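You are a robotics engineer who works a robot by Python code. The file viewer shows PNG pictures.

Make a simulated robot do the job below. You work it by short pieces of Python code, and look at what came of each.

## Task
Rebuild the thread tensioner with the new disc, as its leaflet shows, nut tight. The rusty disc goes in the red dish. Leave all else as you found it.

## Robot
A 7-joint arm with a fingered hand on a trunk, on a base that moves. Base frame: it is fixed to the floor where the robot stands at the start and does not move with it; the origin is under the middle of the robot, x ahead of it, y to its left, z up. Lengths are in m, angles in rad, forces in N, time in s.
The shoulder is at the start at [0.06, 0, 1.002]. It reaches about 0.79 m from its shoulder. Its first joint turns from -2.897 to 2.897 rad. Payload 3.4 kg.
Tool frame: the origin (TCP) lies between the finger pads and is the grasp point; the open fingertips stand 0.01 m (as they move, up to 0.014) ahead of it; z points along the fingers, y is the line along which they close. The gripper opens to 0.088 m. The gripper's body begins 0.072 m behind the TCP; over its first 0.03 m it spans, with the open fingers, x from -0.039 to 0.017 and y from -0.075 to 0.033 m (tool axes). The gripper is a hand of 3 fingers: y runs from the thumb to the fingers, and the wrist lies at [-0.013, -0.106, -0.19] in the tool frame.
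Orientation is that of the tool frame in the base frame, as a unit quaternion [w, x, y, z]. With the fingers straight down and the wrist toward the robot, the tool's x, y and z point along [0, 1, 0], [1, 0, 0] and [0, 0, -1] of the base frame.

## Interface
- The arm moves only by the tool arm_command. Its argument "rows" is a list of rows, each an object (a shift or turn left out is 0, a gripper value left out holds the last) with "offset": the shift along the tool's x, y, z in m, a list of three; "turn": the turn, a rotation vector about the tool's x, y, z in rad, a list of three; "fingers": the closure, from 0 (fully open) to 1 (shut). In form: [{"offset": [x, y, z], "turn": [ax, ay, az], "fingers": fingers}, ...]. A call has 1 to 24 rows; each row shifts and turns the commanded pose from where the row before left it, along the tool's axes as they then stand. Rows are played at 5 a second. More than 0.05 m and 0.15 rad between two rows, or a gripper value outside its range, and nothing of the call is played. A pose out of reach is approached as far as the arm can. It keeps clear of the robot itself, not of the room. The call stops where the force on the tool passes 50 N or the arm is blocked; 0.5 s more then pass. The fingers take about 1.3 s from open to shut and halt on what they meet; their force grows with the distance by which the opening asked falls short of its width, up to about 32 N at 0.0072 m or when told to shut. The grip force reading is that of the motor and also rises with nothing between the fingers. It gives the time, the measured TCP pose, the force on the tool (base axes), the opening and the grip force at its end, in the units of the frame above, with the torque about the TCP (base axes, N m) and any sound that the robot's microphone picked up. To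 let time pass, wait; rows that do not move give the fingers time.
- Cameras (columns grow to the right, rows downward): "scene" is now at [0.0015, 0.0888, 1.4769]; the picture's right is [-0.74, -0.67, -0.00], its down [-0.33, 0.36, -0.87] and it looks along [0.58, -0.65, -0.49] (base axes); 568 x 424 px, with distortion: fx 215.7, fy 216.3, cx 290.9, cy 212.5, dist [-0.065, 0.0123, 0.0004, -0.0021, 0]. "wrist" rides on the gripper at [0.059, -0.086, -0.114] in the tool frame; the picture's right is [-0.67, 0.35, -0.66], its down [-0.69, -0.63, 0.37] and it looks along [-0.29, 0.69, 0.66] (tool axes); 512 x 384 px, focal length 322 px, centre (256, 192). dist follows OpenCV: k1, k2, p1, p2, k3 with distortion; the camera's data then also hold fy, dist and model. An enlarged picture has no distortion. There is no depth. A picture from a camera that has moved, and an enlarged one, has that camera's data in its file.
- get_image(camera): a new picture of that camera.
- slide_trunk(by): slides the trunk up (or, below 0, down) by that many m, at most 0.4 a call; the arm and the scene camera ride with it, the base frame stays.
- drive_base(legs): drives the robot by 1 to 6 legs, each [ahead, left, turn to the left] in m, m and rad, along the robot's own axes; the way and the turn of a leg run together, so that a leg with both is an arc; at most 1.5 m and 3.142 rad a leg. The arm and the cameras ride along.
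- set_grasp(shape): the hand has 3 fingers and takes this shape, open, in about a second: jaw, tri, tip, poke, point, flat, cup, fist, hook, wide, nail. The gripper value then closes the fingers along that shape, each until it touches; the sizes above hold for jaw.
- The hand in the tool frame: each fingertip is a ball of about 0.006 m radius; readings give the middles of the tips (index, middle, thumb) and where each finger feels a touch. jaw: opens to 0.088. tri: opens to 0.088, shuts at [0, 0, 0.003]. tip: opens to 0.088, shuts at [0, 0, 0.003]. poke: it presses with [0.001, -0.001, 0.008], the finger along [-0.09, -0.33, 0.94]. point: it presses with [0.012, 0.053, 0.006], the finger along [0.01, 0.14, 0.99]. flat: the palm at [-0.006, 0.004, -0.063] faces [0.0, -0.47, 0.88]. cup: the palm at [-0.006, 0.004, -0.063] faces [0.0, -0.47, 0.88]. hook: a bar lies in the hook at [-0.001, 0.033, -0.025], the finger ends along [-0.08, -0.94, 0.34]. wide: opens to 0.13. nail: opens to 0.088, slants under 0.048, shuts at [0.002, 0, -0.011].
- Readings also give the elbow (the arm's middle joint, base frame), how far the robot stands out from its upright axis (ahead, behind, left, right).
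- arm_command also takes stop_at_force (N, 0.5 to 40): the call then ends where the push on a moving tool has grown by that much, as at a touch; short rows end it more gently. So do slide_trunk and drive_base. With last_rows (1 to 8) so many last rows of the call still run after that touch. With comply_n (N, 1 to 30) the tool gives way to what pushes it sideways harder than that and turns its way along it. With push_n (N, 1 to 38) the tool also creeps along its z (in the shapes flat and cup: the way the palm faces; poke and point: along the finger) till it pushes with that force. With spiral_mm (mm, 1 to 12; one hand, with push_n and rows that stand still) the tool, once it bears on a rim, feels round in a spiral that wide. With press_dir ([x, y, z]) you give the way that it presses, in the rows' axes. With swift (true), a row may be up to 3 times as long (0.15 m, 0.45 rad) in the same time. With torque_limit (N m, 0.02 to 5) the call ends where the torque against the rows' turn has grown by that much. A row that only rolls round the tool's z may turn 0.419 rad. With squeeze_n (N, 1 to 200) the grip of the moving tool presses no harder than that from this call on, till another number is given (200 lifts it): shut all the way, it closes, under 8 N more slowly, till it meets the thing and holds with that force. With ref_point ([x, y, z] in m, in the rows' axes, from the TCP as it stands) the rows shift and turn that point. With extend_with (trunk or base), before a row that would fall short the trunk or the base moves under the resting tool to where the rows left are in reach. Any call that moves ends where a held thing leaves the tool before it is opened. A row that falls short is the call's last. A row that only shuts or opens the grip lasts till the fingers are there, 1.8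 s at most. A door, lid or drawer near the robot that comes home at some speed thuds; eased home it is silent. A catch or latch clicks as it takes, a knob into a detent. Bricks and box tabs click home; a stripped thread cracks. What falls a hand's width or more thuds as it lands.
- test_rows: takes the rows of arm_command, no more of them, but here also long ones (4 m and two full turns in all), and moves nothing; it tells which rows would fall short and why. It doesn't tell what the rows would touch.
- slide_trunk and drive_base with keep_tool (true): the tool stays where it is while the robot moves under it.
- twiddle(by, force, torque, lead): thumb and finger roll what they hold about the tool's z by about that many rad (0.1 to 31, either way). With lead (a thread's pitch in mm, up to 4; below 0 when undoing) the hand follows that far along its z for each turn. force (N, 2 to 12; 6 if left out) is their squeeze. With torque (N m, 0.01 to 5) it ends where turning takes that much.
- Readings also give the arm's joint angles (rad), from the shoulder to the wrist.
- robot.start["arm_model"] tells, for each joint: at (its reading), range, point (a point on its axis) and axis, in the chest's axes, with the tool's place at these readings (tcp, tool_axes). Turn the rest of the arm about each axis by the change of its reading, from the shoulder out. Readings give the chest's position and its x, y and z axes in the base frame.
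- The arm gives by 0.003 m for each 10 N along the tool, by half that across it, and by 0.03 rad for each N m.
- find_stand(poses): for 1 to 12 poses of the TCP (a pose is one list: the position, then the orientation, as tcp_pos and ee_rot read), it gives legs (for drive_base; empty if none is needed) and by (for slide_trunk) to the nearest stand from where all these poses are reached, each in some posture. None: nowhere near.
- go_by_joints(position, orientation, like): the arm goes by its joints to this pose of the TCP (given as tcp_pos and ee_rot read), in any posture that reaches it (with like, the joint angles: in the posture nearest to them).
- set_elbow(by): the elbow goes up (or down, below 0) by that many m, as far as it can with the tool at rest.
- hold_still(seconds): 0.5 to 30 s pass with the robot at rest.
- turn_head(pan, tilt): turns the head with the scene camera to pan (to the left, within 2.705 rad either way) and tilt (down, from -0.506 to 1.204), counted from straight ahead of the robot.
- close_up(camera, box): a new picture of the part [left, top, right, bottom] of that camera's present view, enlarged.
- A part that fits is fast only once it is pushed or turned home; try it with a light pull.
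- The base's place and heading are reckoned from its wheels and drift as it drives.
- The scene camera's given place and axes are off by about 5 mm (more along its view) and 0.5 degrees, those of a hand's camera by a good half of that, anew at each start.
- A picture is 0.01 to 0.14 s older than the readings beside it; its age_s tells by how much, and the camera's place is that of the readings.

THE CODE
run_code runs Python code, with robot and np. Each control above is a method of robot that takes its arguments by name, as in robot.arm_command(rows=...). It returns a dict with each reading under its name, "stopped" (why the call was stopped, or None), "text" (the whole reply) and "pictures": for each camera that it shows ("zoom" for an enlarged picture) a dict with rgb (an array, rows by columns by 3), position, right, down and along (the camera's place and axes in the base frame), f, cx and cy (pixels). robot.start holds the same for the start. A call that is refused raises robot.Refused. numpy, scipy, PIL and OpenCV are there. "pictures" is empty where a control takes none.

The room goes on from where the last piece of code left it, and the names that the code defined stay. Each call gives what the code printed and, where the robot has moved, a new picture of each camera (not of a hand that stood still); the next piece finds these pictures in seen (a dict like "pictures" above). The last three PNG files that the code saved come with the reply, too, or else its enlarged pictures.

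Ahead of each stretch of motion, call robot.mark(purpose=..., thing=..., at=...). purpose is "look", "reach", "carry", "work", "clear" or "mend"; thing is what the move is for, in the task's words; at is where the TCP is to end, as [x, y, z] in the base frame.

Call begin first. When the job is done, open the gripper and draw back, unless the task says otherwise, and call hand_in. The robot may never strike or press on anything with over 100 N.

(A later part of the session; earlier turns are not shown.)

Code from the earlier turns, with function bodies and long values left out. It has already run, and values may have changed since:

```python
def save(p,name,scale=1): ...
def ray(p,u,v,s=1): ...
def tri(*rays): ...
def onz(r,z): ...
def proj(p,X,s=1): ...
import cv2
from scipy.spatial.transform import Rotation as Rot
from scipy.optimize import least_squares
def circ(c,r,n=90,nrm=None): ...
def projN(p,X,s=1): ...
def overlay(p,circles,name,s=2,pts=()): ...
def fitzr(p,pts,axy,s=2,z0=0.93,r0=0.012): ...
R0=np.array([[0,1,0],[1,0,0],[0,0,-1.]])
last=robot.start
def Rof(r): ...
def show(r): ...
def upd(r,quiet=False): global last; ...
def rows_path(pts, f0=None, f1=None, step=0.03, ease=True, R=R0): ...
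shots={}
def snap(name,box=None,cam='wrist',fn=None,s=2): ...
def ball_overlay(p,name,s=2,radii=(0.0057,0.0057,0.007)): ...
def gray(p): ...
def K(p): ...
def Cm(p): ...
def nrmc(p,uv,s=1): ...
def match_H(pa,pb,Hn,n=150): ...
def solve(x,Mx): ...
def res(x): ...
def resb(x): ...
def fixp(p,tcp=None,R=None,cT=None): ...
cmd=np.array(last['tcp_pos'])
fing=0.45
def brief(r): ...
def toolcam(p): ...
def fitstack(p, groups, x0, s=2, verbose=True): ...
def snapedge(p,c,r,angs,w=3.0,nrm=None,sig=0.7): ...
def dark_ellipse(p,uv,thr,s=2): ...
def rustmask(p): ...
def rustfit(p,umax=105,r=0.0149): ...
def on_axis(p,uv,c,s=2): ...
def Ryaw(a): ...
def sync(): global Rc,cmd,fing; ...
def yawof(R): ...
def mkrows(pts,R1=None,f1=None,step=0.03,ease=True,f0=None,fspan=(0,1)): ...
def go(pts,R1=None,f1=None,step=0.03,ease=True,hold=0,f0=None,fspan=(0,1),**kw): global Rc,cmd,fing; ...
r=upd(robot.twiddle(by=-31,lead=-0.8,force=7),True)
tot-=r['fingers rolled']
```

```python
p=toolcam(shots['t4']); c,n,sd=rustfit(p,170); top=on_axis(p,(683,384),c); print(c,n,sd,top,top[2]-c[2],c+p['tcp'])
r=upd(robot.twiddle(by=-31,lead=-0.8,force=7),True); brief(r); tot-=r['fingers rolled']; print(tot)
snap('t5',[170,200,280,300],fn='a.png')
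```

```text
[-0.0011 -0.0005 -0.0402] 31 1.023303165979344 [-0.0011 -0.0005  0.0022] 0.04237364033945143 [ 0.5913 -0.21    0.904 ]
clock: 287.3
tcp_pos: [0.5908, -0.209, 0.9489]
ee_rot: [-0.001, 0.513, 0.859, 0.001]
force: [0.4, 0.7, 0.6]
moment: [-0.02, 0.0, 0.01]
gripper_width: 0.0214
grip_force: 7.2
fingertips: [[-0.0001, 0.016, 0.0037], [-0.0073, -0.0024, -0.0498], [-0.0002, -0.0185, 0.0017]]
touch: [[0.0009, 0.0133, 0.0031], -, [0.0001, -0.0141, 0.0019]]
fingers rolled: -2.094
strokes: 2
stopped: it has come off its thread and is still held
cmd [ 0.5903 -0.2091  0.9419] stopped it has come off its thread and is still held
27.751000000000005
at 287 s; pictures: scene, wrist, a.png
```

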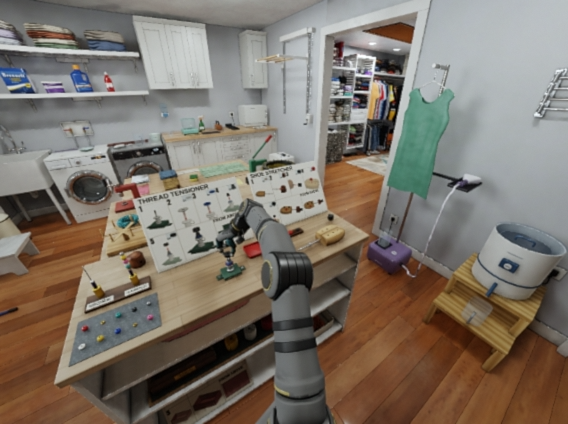

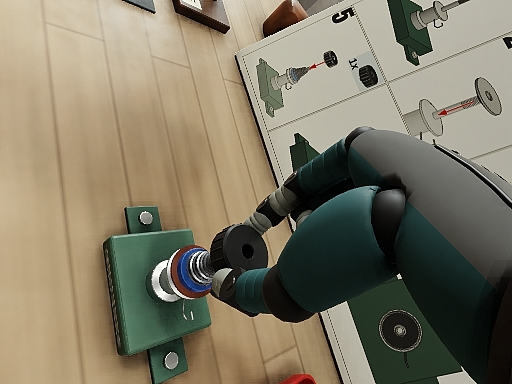

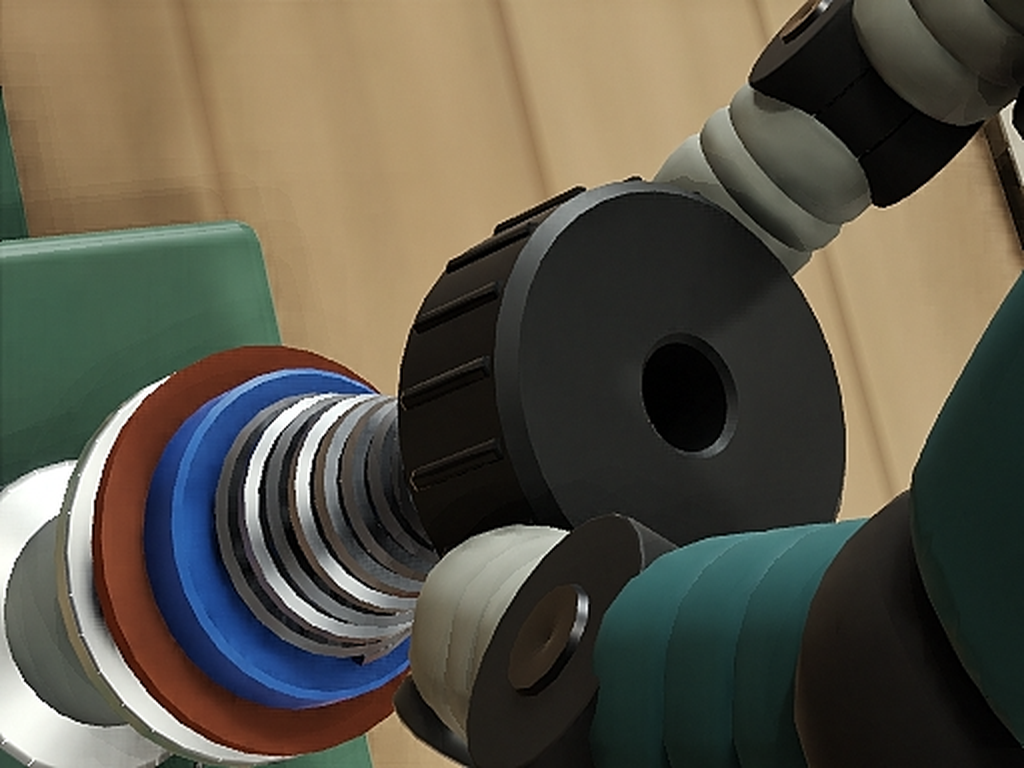

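```python
p=toolcam(shots['t5']); c,n,sd=rustfit(p,150); top=on_axis(p,(690,395),c); print(c,n,sd,top,top[2]-c[2],c+p['tcp'])
sync()
NUT=np.array([0.570,-0.025])
robot.mark(purpose='carry',thing='nut',at=[NUT[0],NUT[1],0.862])
rows=mkrows([cmd+[0,0,0.018]],step=0.008,ease=False); cmd=cmd+[0,0,0.018]
rows+=mkrows([cmd+[0,0.012,0.010],[0.582,-0.14,0.972],[0.573,-0.06,0.935],[NUT[0],NUT[1],0.895],[NUT[0],NUT[1],0.871]],R1=R0,step=0.028)
print(len(rows))
r=upd(robot.arm_command(rows=rows),True); cmd=np.array([NUT[0],NUT[1],0.871]); Rc=R0; brief(r)
snap('n1',[170,200,280,300],fn='a.png')
```

```text
[-0.0003 -0.001  -0.0464] 33 0.8301593505431345 [-0.0004 -0.0014  0.0016] 0.04803759266248843 [ 0.5905 -0.21    0.9025]
15
clock: 289.7
tcp_pos: [0.5809, -0.1259, 0.9648]
ee_rot: [0.001, 0.591, 0.807, 0.0]
force: [-0.7, -0.5, 0.2]
moment: [0.05, 0.01, 0.01]
gripper_width: 0.0023
grip_force: 0.0
fingertips: [[0.0019, -0.0022, 0.0004], [-0.0067, -0.0043, -0.04], [-0.0057, -0.0005, 0.0003]]
joints allow a turn about the tool's z of: [2.269, -0.873]
heard: thud
stopped in row 10: the held thing left the tool; the commanded pose is now the measured one
cmd [ 0.57  -0.025  0.871] stopped stopped in row 10: the held thing left the tool; the commanded pose is now the measured one
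at 290 s; pictures: scene, wrist, a.png
```

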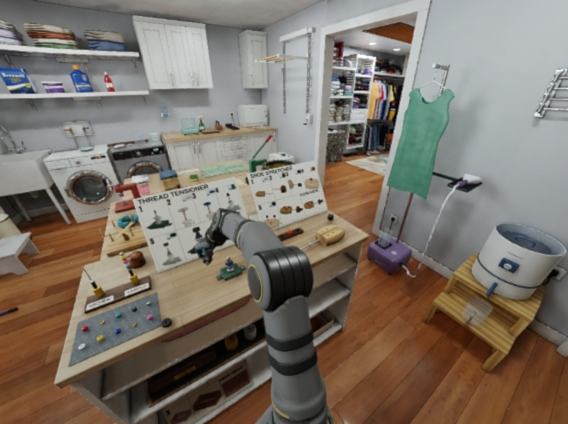

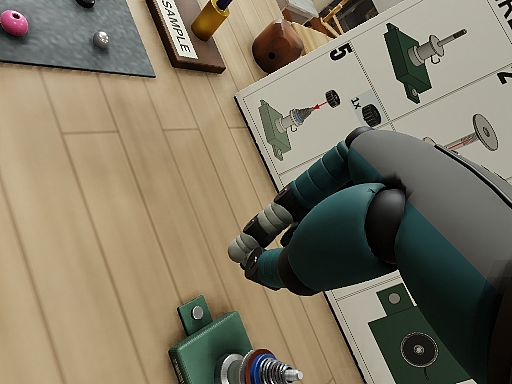

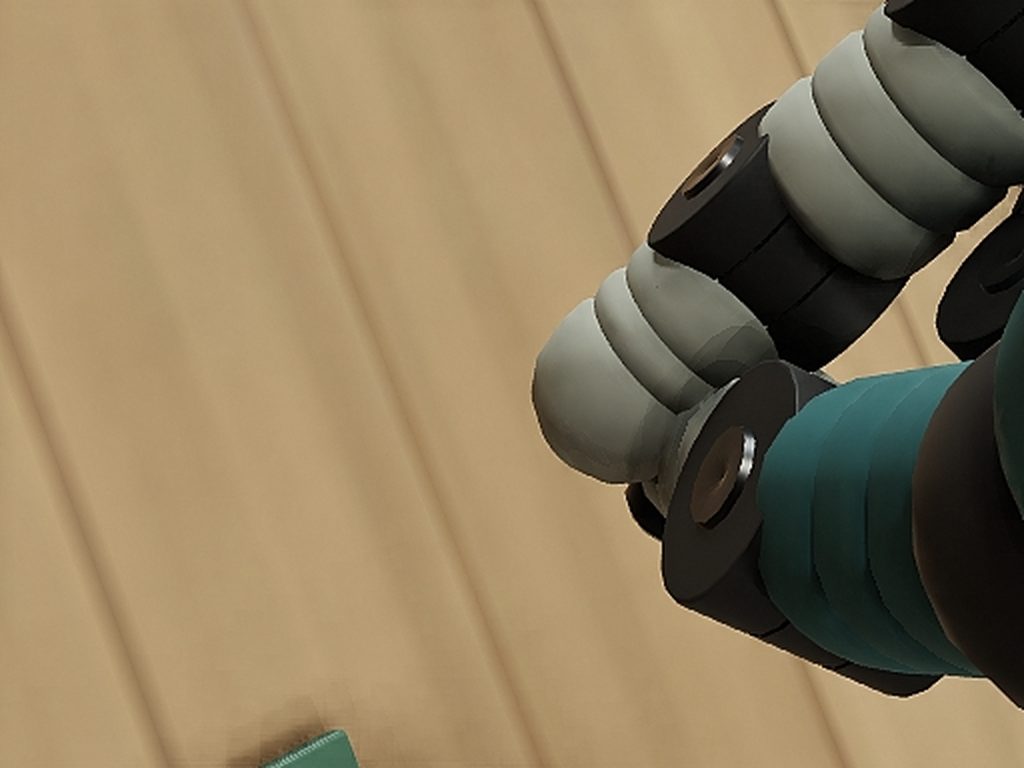

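```python
sync(); fing=1.0
snap('sc1',[148,305,188,337],cam='scene',fn='a.png')
snap('sc2',[60,230,300,400],cam='scene',fn='b.png')
snap('w1',[225,320,310,384],fn='c.png')
print(shots['sc1']['position'])
```

```text
[0.0026 0.0887 1.4769]
at 290 s; pictures: a.png, b.png, c.png
```

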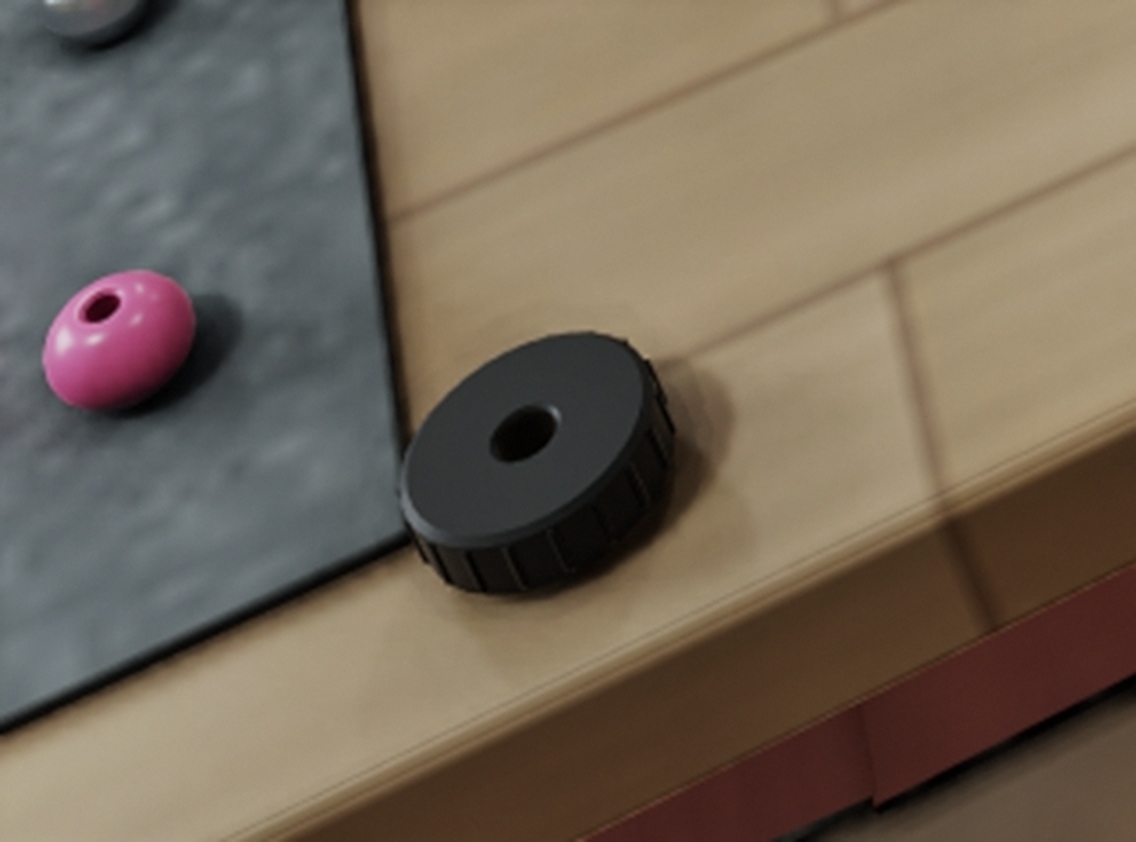

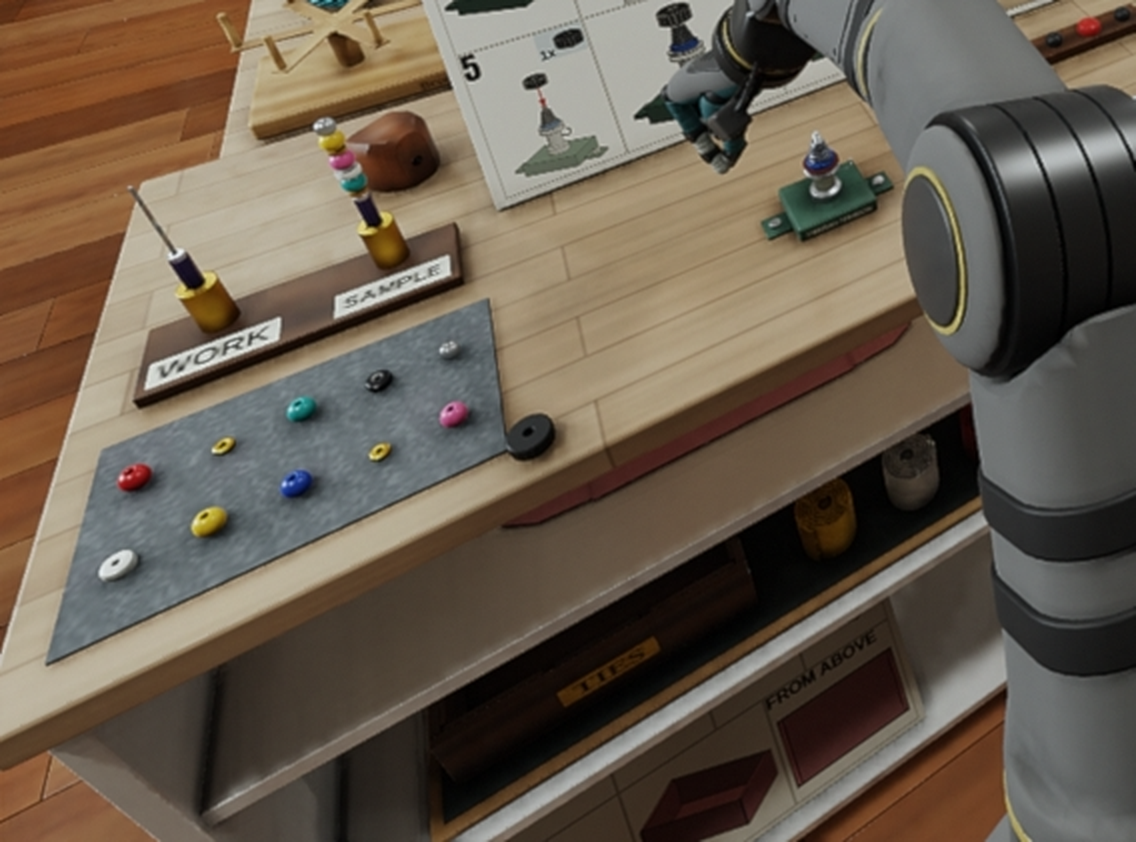

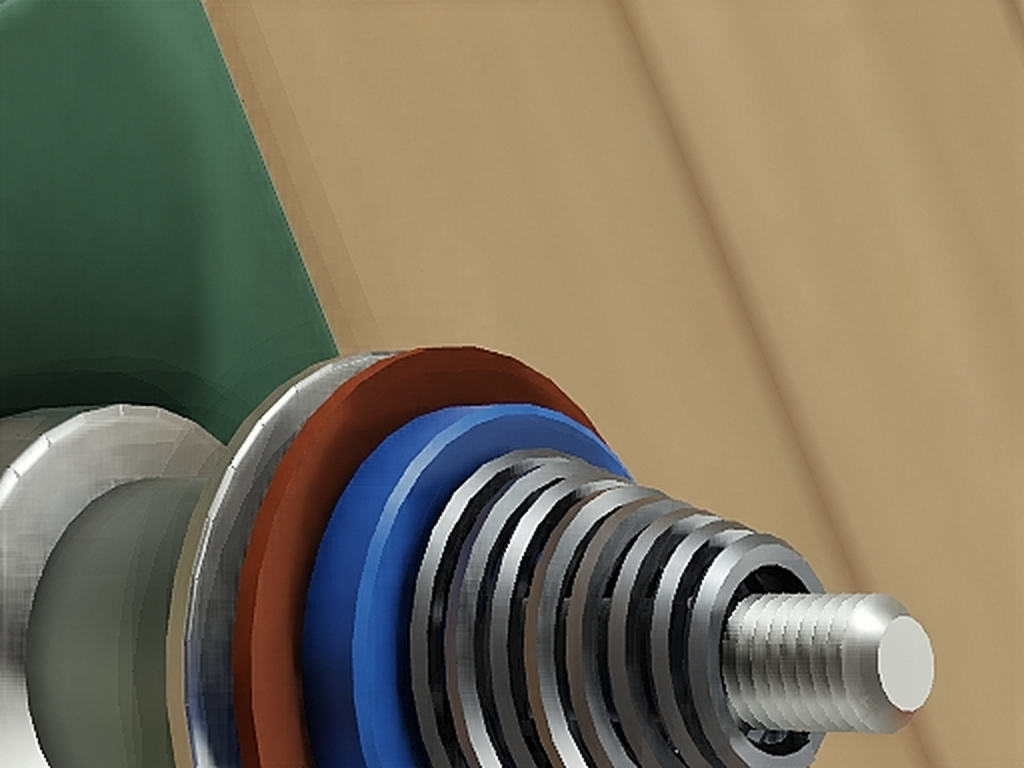

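```python
POST=np.array([0.5903,-0.2101,0])
w=fixp(shots['w1'])
c,n,sd=rustfit(w,310) if False else (None,0,0)
top=on_axis(w,(906,662),POST); print('post top',top)
axw=top
print('post flat',fitzr(w,[(903,616),(878,660),(908,710),(935,665)],axw,z0=.935,r0=.002))
print('rust',fitzr(w,[(450,347),(350,385),(275,490),(250,640),(258,750)],axw,z0=.9))
print('blue top',fitzr(w,[(500,406),(420,445),(368,540),(352,650),(365,750)],axw,z0=.9))
print('blue bot',fitzr(w,[(370,460),(320,550),(302,660),(312,750)],axw,z0=.9))
print('spring top in',fitzr(w,[(778,564),(735,600),(720,660),(735,725),(775,757)],axw,z0=.93,r0=.005))
print('spring top out',fitzr(w,[(760,533),(705,580),(688,660),(705,740)],axw,z0=.93,r0=.005))
print('spring base',fitzr(w,[(520,452),(450,500),(413,600),(415,720)],axw,z0=.91,r0=.01))
print('nut on bench',onz(ray(shots['sc1'],525,433,2),0.864))
robot.mark(purpose='reach',thing='spring',at=[0.5903,-0.2101,0.921])
r=upd(robot.set_grasp(shape='tri'),True); brief(r); fing=0
snap('sc3',[148,305,188,337],cam='scene',fn='a.png')
```

```text
post top [ 0.5903 -0.2101  0.9353]
post flat (array([0.9353, 0.002 ]), np.float64(5.5248381497897004e-05))
rust (array([0.9035, 0.0147]), np.float64(0.0003046767048741298))
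blue top (array([0.9082, 0.0118]), np.float64(0.0001808514892639307))
blue bot (array([0.9035, 0.0111]), np.float64(0.00010713181541131302))
spring top in (array([0.927 , 0.0042]), np.float64(0.00020823609272040567))
spring top out (array([0.9261, 0.0055]), np.float64(0.00013272192990833494))
spring base (array([0.91  , 0.0095]), np.float64(0.00011325156852708476))
nut on bench [0.5594 0.0507 0.864 ]
clock: 290.7
tcp_pos: [0.5814, -0.1263, 0.9648]
ee_rot: [0.002, 0.591, 0.807, 0.0]
force: [-0.3, 0.3, -0.2]
moment: [0.0, 0.0, 0.01]
gripper_width: 0.0795
grip_force: 0.0
fingertips: [[0.0059, 0.0458, 0.0036], [-0.0087, 0.0478, 0.0027], [-0.0004, -0.0468, 0.002]]
cmd [ 0.5809 -0.1259  0.9648] stopped None
at 291 s; pictures: scene, wrist, a.png
```

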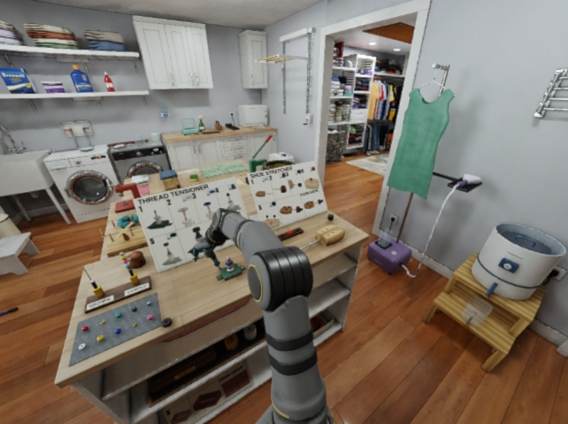

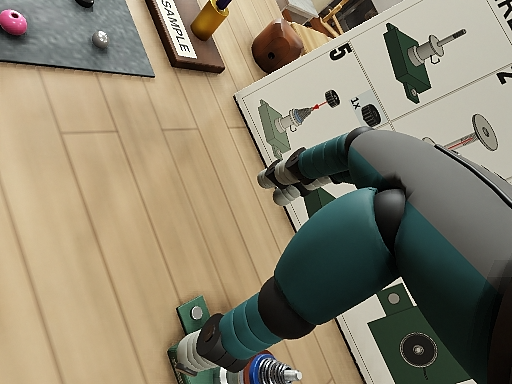

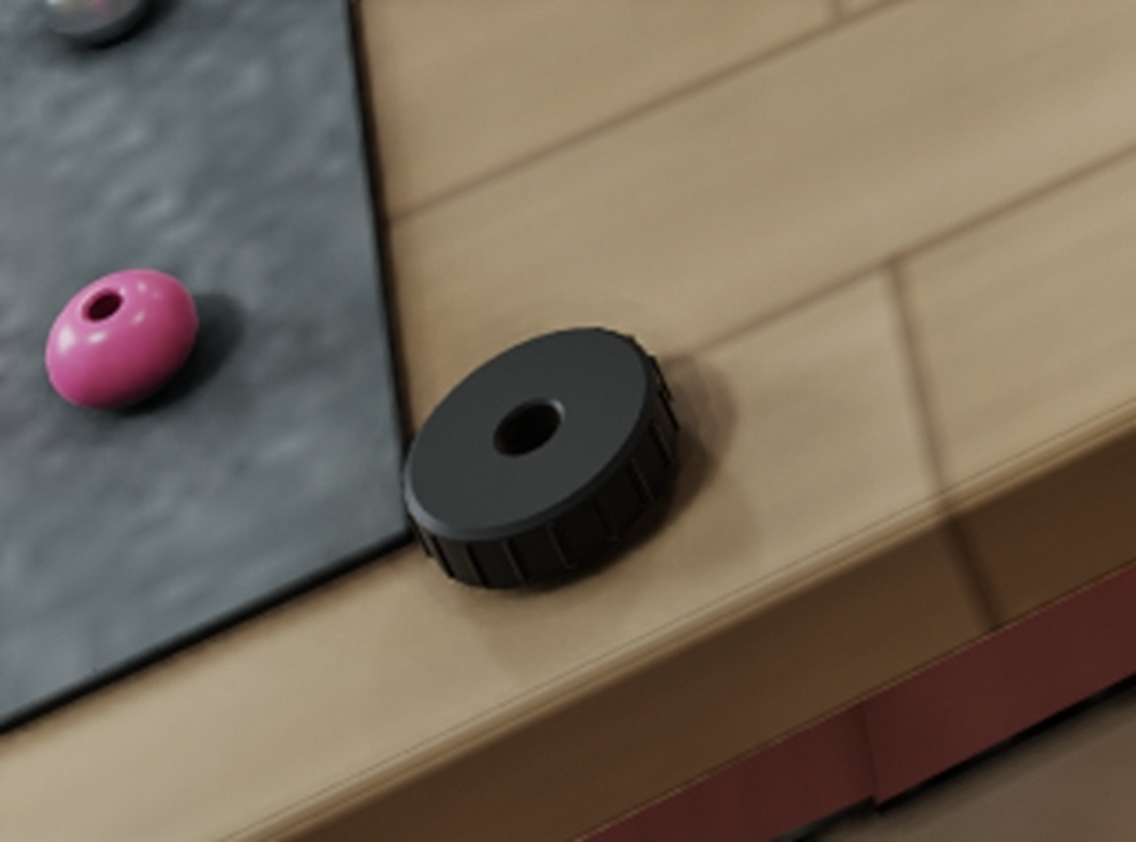

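```python
sync()
tgt=[0.5903,-0.2092,0.9195]
go([[0.587,-0.185,0.958],[0.5903,-0.2085,0.945],tgt],R1=R0,f1=0.62,step=0.02,fspan=(0,0.8))
snap('sp0',[190,200,300,300],fn='a.png')
```

```text
clock: 293.3
tcp_pos: [0.5904, -0.2087, 0.9208]
ee_rot: [-0.001, 0.706, 0.708, 0.002]
force: [0.6, 0.0, 0.0]
moment: [0.01, 0.04, 0.02]
gripper_width: 0.0306
grip_force: 0.1
fingertips: [[0.0067, 0.0213, 0.003], [-0.0088, 0.0215, 0.003], [-0.0001, -0.0214, 0.0015]]
joints allow a turn about the tool's z of: [1.745, -0.873]
cmd [ 0.5903 -0.2092  0.9195] stopped None
at 293 s; pictures: scene, wrist, a.png
```

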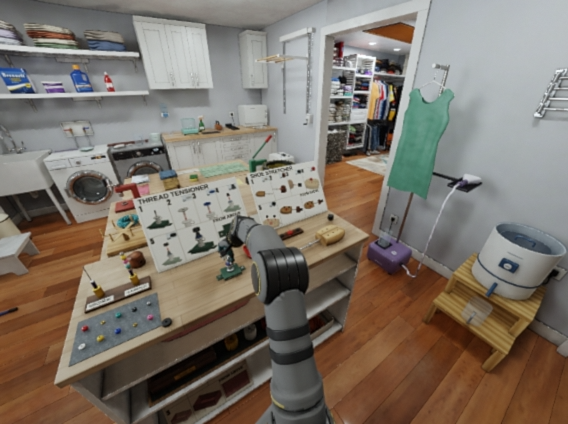

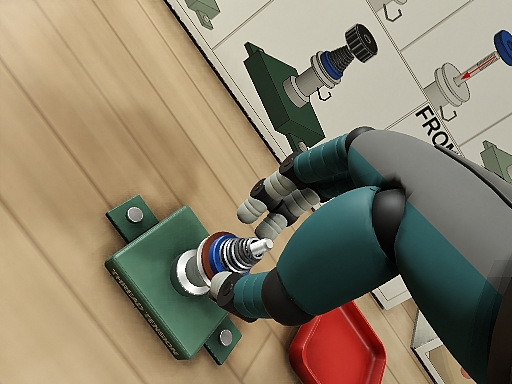

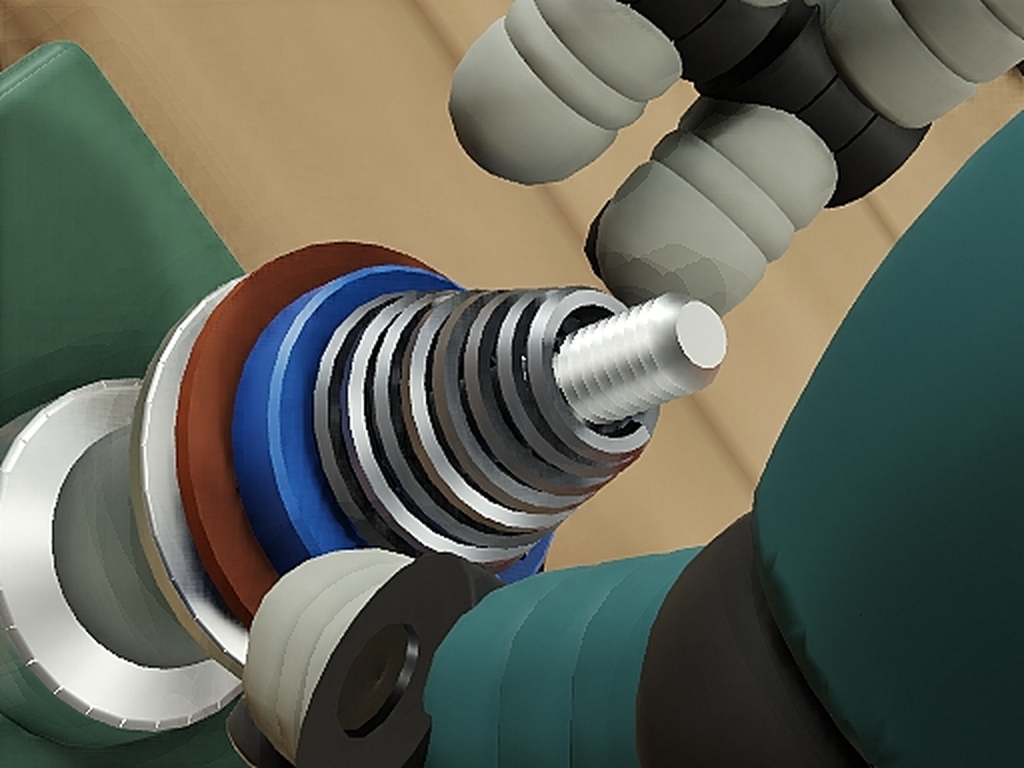

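```python
p=toolcam(shots['sp0'])
a=fitstack(p,[(0,0,[(701,335)]),(-0.0318,0.0148,[(345,241),(260,268),(205,345),(187,440),(205,535),(250,610)])],[0,0,0.015]); print(a,a+p['tcp'])
def grip(n,extra=2,**kw):
    global fing
    r=upd(robot.arm_command(rows=[{'fingers':1.0}]+[{'offset':[0,0,0]}]*extra,squeeze_n=n,**kw),True); fing=1.0; brief(r); return r
if np.abs(a[:2]-[0,-0.001]).max()<0.0015:
    grip(4); snap('sp1',[190,200,300,300],fn='a.png')
```

```text
fit [ 0.0002 -0.0019  0.0151] rms mm 0.079
[ 0.0002 -0.0019  0.0151] [ 0.5906 -0.2106  0.9359]
clock: 295.1
tcp_pos: [0.5901, -0.2067, 0.9216]
ee_rot: [-0.001, 0.706, 0.709, 0.002]
force: [0.1, -0.2, 1.2]
mean force: [0.12, -0.09, 0.45]
moment: [-0.03, -0.02, -0.01]
gripper_width: 0.0066
grip_force: 2.5
fingertips: [[0.0067, 0.008, 0.0037], [-0.0074, 0.0109, 0.0037], [0.0003, -0.0119, 0.0032]]
touch: [[0.0045, 0.0064, 0.005], [-0.0039, 0.0082, 0.0079], [-0.0004, -0.0077, 0.0041]]
joints allow a turn about the tool's z of: [1.745, -0.873]
cmd [ 0.5903 -0.2092  0.9195] stopped None
at 295 s; pictures: scene, wrist, a.png
```

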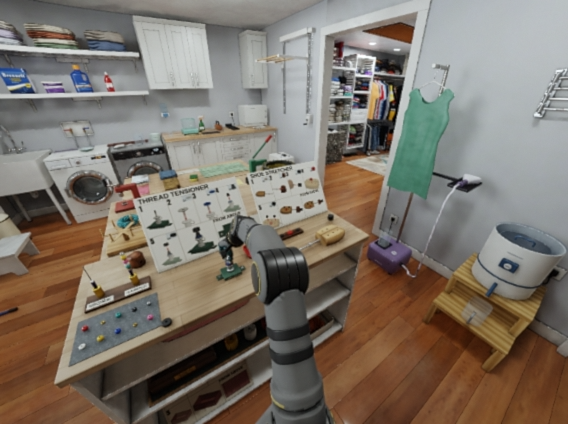

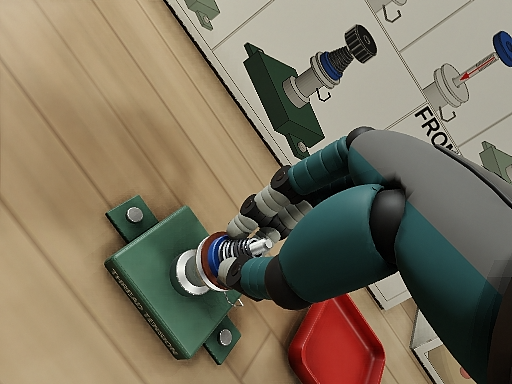

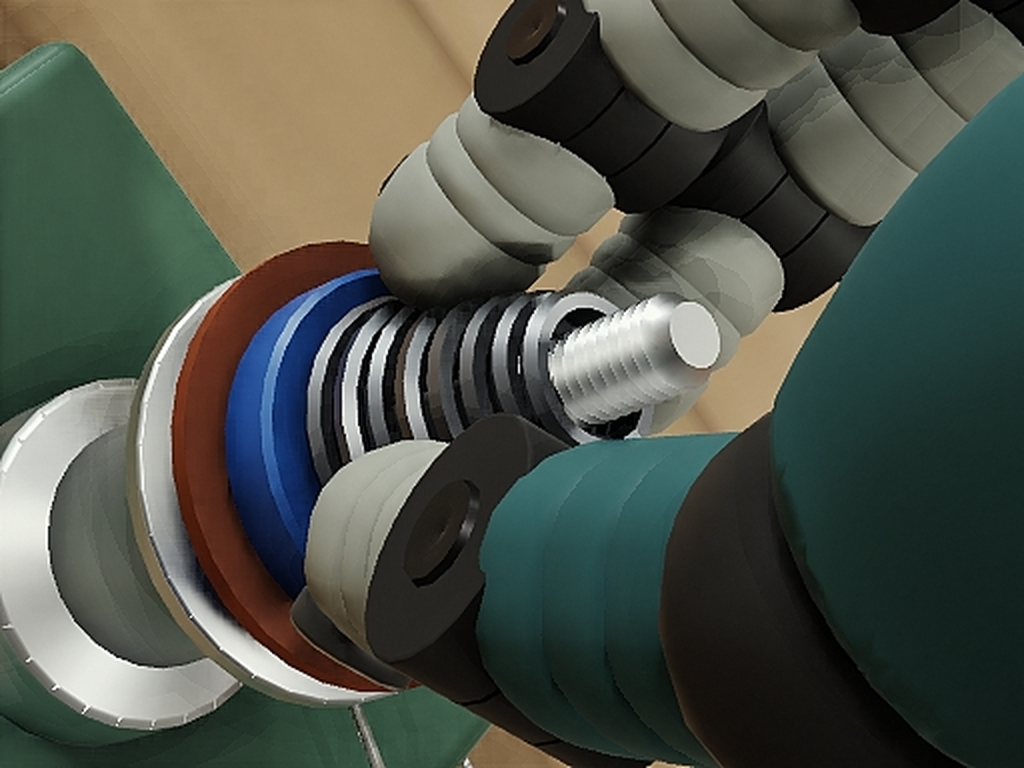

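```python
SPR=np.array([0.575,-0.060])
robot.mark(purpose='carry',thing='spring',at=[SPR[0],SPR[1],0.862])
go([cmd+[0,0,0.036]],step=0.007,squeeze_n=4)
snap('sp2',[190,200,300,300],fn='a.png')
```

```text
clock: 296.9
tcp_pos: [0.5908, -0.2079, 0.9563]
ee_rot: [-0.001, 0.706, 0.709, 0.002]
force: [0.5, -0.2, 0.1]
moment: [0.01, 0.01, -0.04]
gripper_width: 0.0066
grip_force: 2.6
fingertips: [[0.0071, 0.0093, 0.0034], [-0.0075, 0.0094, 0.0039], [0.0003, -0.0119, 0.0032]]
touch: [[0.0041, 0.006, 0.0049], [-0.0038, 0.0076, 0.0064], [0.002, -0.0084, 0.0039]]
joints allow a turn about the tool's z of: [1.745, -0.698]
cmd [ 0.5903 -0.2092  0.9555] stopped None
at 297 s; pictures: scene, wrist, a.png
```

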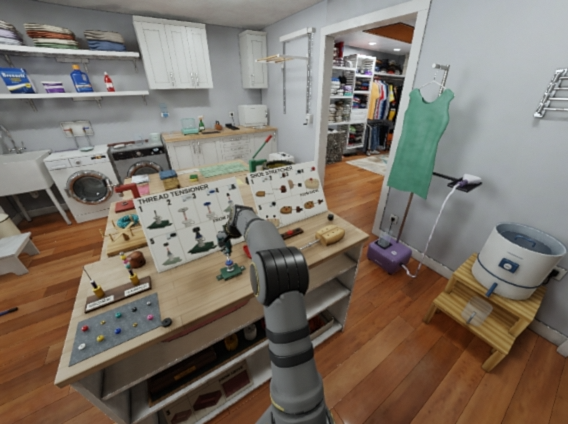

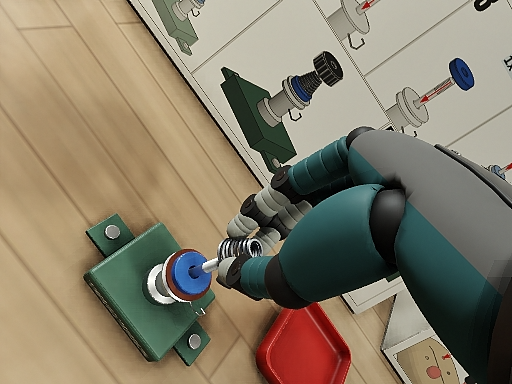

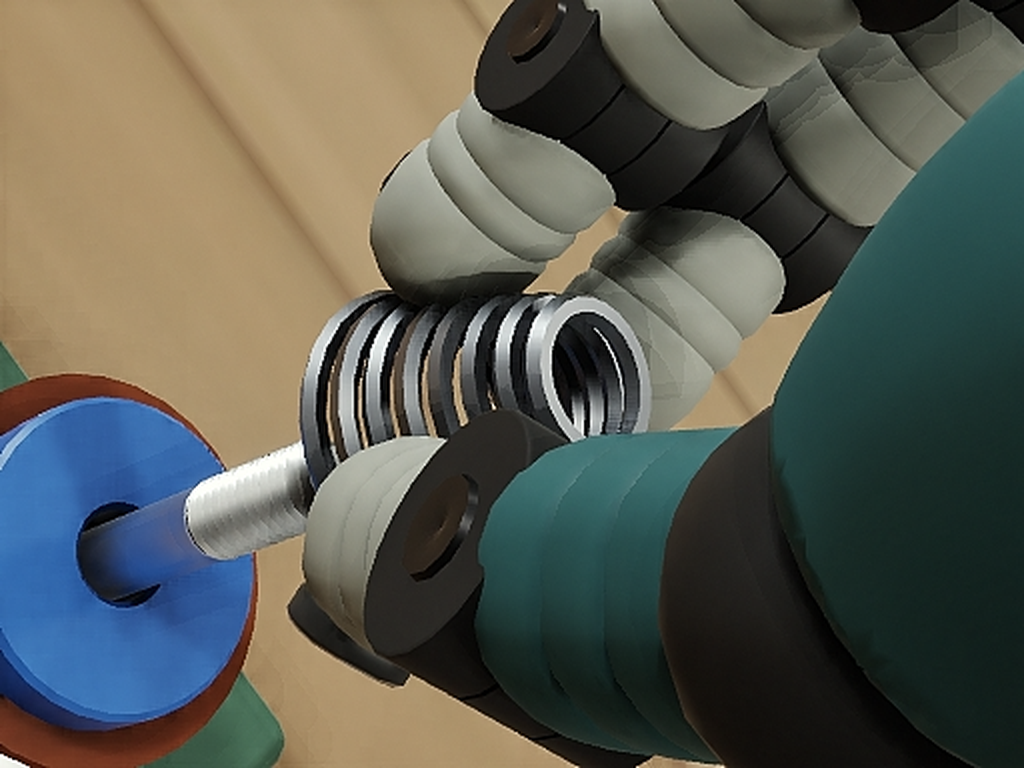

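```python
go([[0.588,-0.18,0.956],[0.58,-0.11,0.925],[0.5755,-0.066,0.89],[SPR[0],SPR[1],0.868]],step=0.02)
snap('sp3',[190,200,300,300])
def touch(dz,f=2.0,step=0.001,**kw):
    global cmd
    n=int(round(abs(dz)/step)); z0=cmd[2]
    rows=[{'offset':(Rc.T@[0,0,-step]).tolist()}]*n
    r=upd(robot.arm_command(rows=rows,stop_at_force=f,**kw),True)
    if r['stopped']: cmd=np.array([cmd[0],cmd[1],r['tcp_pos'][2]])
    else: cmd=cmd-[0,0,n*step]
    brief(r); return r
if not last['stopped']:
    touch(0.012,1.8)
    snap('sp4',[190,200,300,300],fn='a.png')
```

```text
clock: 300.0
tcp_pos: [0.5744, -0.0593, 0.8692]
ee_rot: [-0.001, 0.706, 0.709, 0.002]
force: [-0.1, 0.4, 0.2]
moment: [-0.01, -0.01, 0.04]
gripper_width: 0.0081
grip_force: 3.4
fingertips: [[0.0082, 0.0085, 0.0028], [-0.0075, 0.0094, 0.0039], [0.0, -0.0118, 0.0025]]
touch: [[0.0037, 0.0056, 0.0036], [-0.0056, 0.0067, 0.0054], [0.0003, -0.0071, 0.0039]]
joints allow a turn about the tool's z of: [2.094, -1.745]
cmd [ 0.575 -0.06   0.868] stopped None
clock: 302.5
tcp_pos: [0.5744, -0.0593, 0.8628]
ee_rot: [-0.001, 0.706, 0.709, 0.002]
force: [1.0, 0.2, 0.6]
moment: [0.0, -0.02, 0.01]
gripper_width: 0.0075
grip_force: 3.8
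fingertips: [[0.0071, 0.008, 0.0029], [-0.0075, 0.0103, 0.0033], [-0.0011, -0.0122, 0.002]]
touch: [[0.0046, 0.0046, 0.0045], [-0.0041, 0.0073, 0.0067], [0.0002, -0.0078, 0.0043]]
joints allow a turn about the tool's z of: [2.269, -1.745]
stopped in row 10: the force on the tool changed by as much as was asked; the commanded pose now lies on the row's line, as far along as the tool got
cmd [ 0.575  -0.06    0.8628] stopped stopped in row 10: the force on the tool changed by as much as was asked; the commanded pose now lies on the row's line, as far along as the tool got
at 302 s; pictures: scene, wrist, a.png
```

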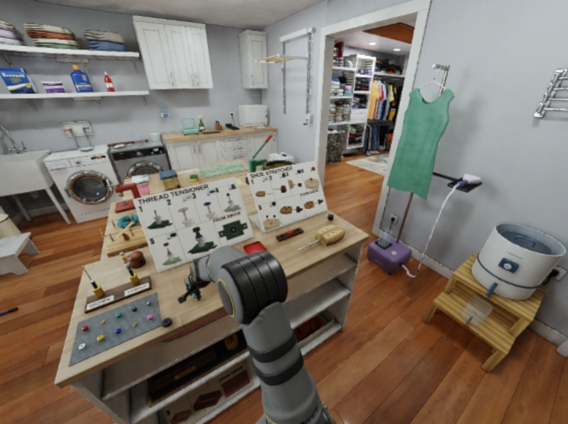

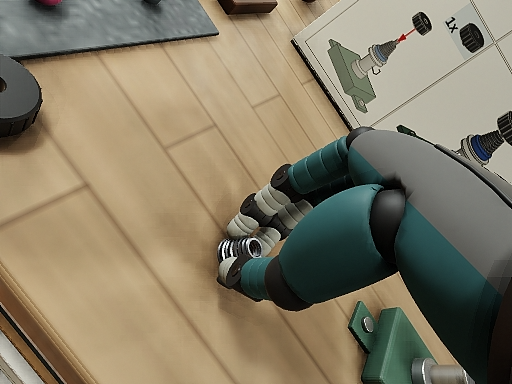

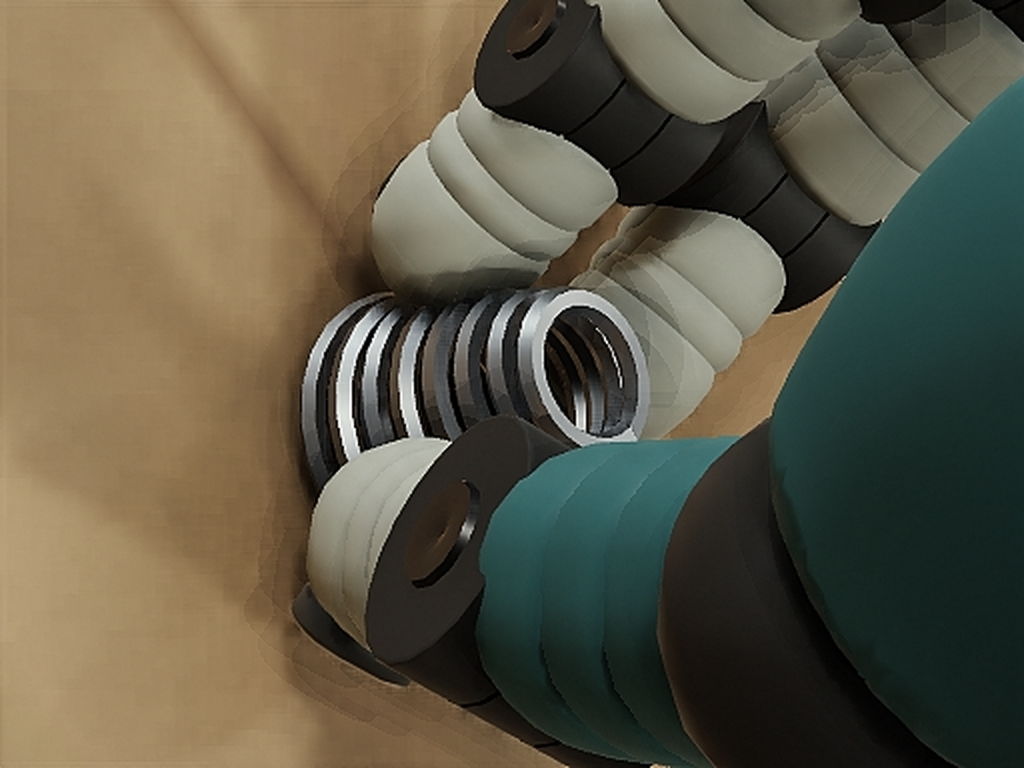

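```python
robot.mark(purpose='clear',thing='spring',at=[SPR[0],SPR[1],0.90])
def release(f1,n=3):
    global fing
    r=upd(robot.arm_command(rows=[{'fingers':f1}]),True); fing=f1; brief(r); return r
cmd[2]-=0.0012; ZSPR=cmd[2]
release(0.66)
snap('sp5',[190,200,300,300],fn='a.png')
robot.mark(purpose='reach',thing='blue washer',at=[0.5903,-0.2092,0.913])
go([cmd+[0,0,0.03],[0.58,-0.10,0.935],[0.588,-0.17,0.955],[0.5903,-0.2088,0.945],[0.5903,-0.2092,0.922]],f1=0.53,step=0.025,fspan=(0,0.5))
snap('wa0',[180,200,290,300],fn='b.png')
```

```text
clock: 307.6
tcp_pos: [0.5744, -0.0593, 0.8626]
ee_rot: [-0.001, 0.706, 0.709, 0.002]
force: [-0.2, 0.1, -0.1]
mean force: [-0.07, 0.03, 0.09]
moment: [-0.01, 0.0, -0.02]
gripper_width: 0.0254
grip_force: 0.1
fingertips: [[0.0079, 0.021, 0.0041], [-0.0063, 0.0216, 0.0036], [0.0006, -0.022, 0.0028]]
joints allow a turn about the tool's z of: [2.269, -1.745]
cmd [ 0.575  -0.06    0.8616] stopped None
clock: 310.5
tcp_pos: [0.5907, -0.2077, 0.9231]
ee_rot: [-0.001, 0.706, 0.709, 0.002]
force: [0.0, 0.6, 0.6]
moment: [0.01, 0.02, -0.01]
gripper_width: 0.0384
grip_force: 0.2
fingertips: [[0.0081, 0.0264, 0.0043], [-0.0069, 0.0274, 0.0038], [0.0003, -0.0266, 0.0037]]
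joints allow a turn about the tool's z of: [1.745, -0.873]
cmd [ 0.5903 -0.2092  0.922 ] stopped None
at 311 s; pictures: scene, wrist, a.png, b.png
```

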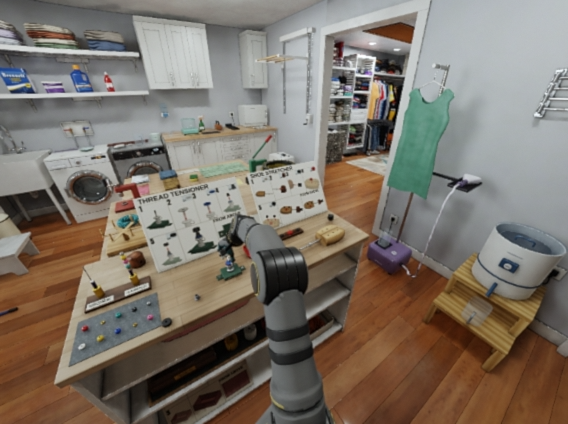

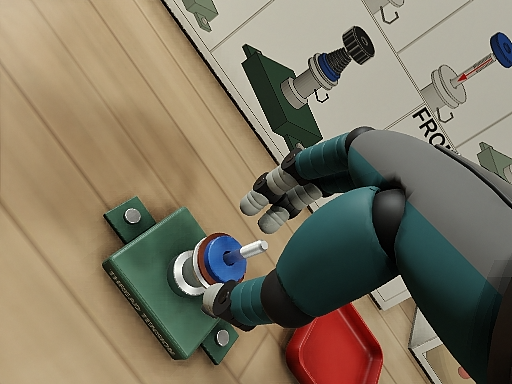

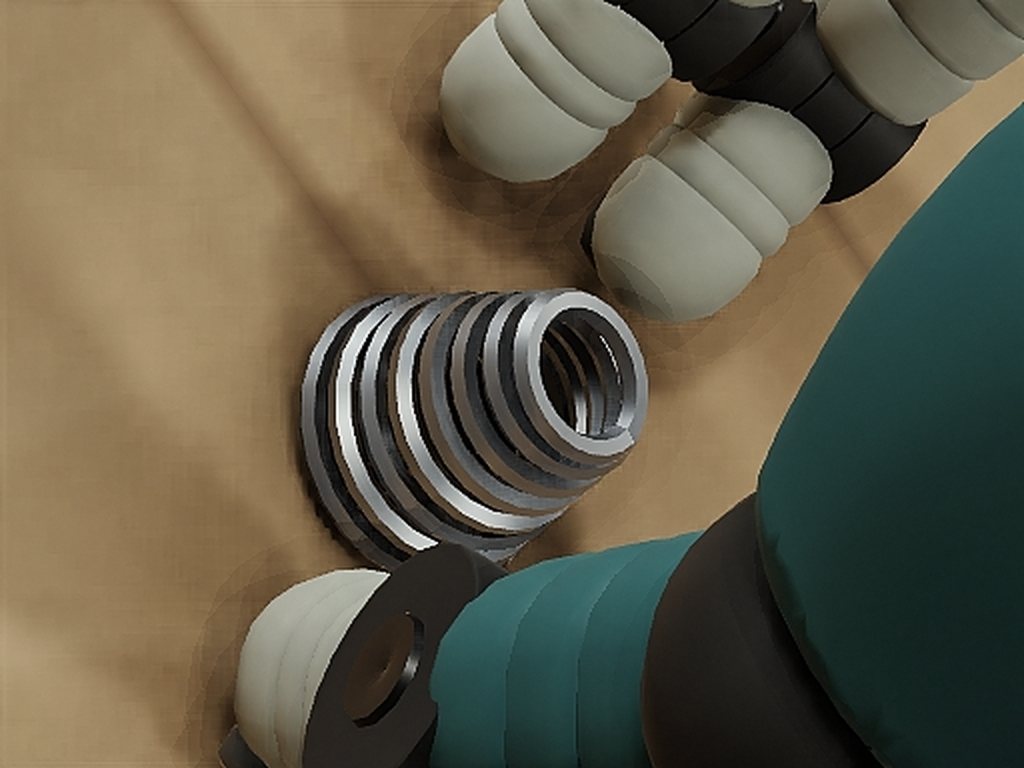

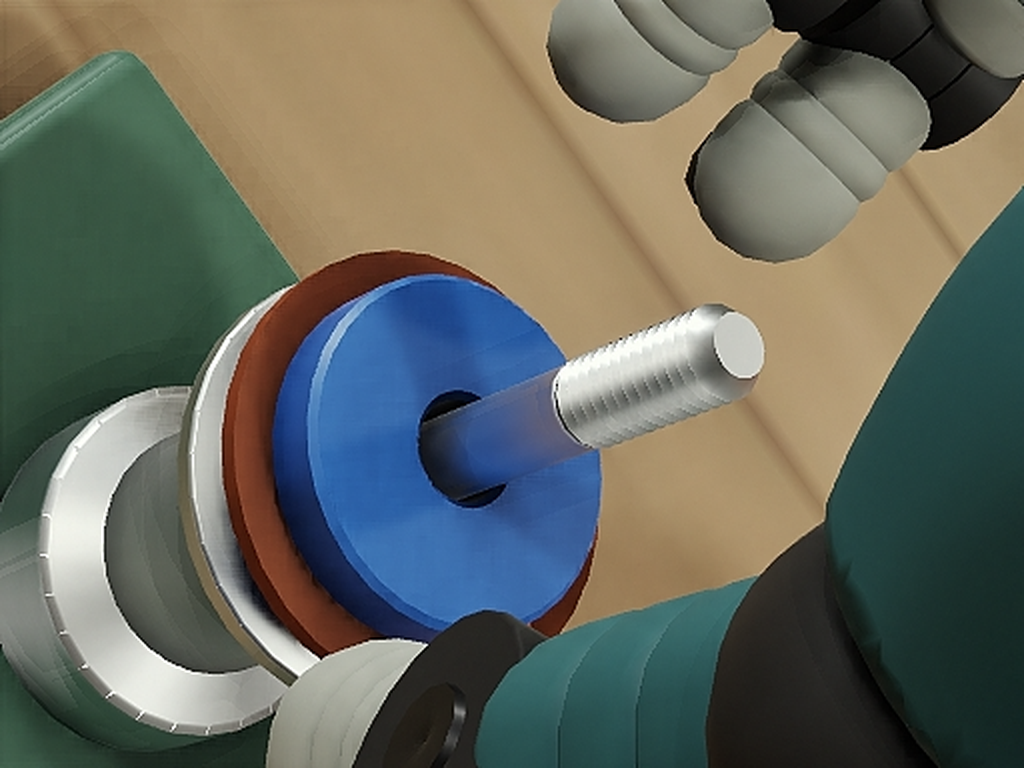

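```python
p=toolcam(shots['wa0'])
a=fitstack(p,[(0,0,[(739,345)]),(-0.0318,0.0148,[(392,251),(310,277),(255,350),(234,450),(255,550),(310,630),(597,540),(580,600)])],[0,0,0.015]); print(a,a+cmd)
print('blue top in',fitzr(p,[(440,279),(360,310),(320,400),(335,505),(385,585),(440,620),(602,480),(570,365)],a,z0=-.01))
print('blue top out',fitzr(p,[(355,303),(308,400),(322,510),(375,592),(440,632)],a,z0=-.01))
print('blue bottom',fitzr(p,[(300,340),(274,430),(285,520),(330,595),(385,635)],a,z0=-.01))
print('blue hole',fitzr(p,[(455,390),(425,410),(418,445),(435,488),(470,507),(503,485)],a,z0=-.01,r0=.004))
print('rust bottom',fitzr(p,[(228,400),(222,460),(243,560),(300,640)],a,z0=-.02))
print('lower top',fitzr(p,[(215,360),(188,450),(205,565),(260,655)],a,z0=-.02))
def ballfit(p,pts,y,r=0.0061,s=2):
    # centre of a fingertip ball from its outline, on the plane tool-y = y (frame of toolcam)
    ds=np.array([ray(p,u,v,s)[1] for u,v in pts]); o=p['position']
    f=lambda x:(np.linalg.norm(np.cross(np.array([y,x[0],x[1]])-o,ds),axis=1)-r)/1e-4
    q=least_squares(f,[0,0],x_scale=.001); return np.r_[y,q.x],np.std(q.fun)
print(ballfit(p,[(547,45),(560,85),(590,112),(630,123),(670,112)],0.0264))
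print(ballfit(p,[(695,185),(708,225),(740,253),(778,262),(820,250)],0.0274))
```

```text
fit [-0.0003 -0.0015  0.0127] rms mm 0.151
[-0.0003 -0.0015  0.0127] [ 0.59   -0.2107  0.9347]
blue top in (array([-0.0145,  0.0115]), np.float64(0.00026004315981466124))
blue top out (array([-0.0147,  0.0122]), np.float64(0.00014365817112809744))
blue bottom (array([-0.0184,  0.0124]), np.float64(0.0002331352652333689))
blue hole (array([-0.0147,  0.0038]), np.float64(0.0002696055759537491))
rust bottom (array([-0.0221,  0.014 ]), np.float64(3.0078431817360737e-05))
lower top (array([-0.0257,  0.0144]), np.float64(0.00020704805484238371))
(array([ 0.0264,  0.0075, -0.0031]), np.float64(0.8238248724414775))
(array([ 0.0274, -0.0081, -0.0039]), np.float64(0.5730334796820732))
at 311 s; pictures: none, as the robot has not moved
```

```python
go([cmd+[-0.0002,-0.0009,-0.0097]],step=0.006)
grip(4,extra=3); snap('wa1',[180,200,290,300],fn='a.png')
```

```text
clock: 311.5
tcp_pos: [0.5899, -0.2093, 0.9137]
ee_rot: [-0.001, 0.706, 0.709, 0.002]
force: [0.3, 0.6, -0.2]
moment: [-0.01, -0.03, -0.01]
gripper_width: 0.0384
grip_force: 0.0
fingertips: [[0.0081, 0.0264, 0.0043], [-0.0069, 0.0274, 0.0038], [0.0003, -0.0266, 0.0037]]
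joints allow a turn about the tool's z of: [1.92, -0.873]
cmd [ 0.5901 -0.2101  0.9123] stopped None
clock: 313.2
tcp_pos: [0.5898, -0.2091, 0.9136]
ee_rot: [-0.001, 0.706, 0.709, 0.002]
force: [0.6, -0.8, 0.8]
mean force: [0.54, -0.15, 0.53]
moment: [0.0, 0.02, -0.02]
gripper_width: 0.0155
grip_force: 2.4
fingertips: [[0.0071, 0.0149, 0.0031], [-0.0067, 0.014, 0.0023], [-0.0008, -0.0154, 0.0026]]
touch: [[0.0071, 0.0114, 0.0049], [-0.0044, 0.0101, 0.0048], [0.0003, -0.0095, 0.0056]]
joints allow a turn about the tool's z of: [1.92, -0.873]
cmd [ 0.5901 -0.2101  0.9123] stopped None
at 313 s; pictures: scene, wrist, a.png
```

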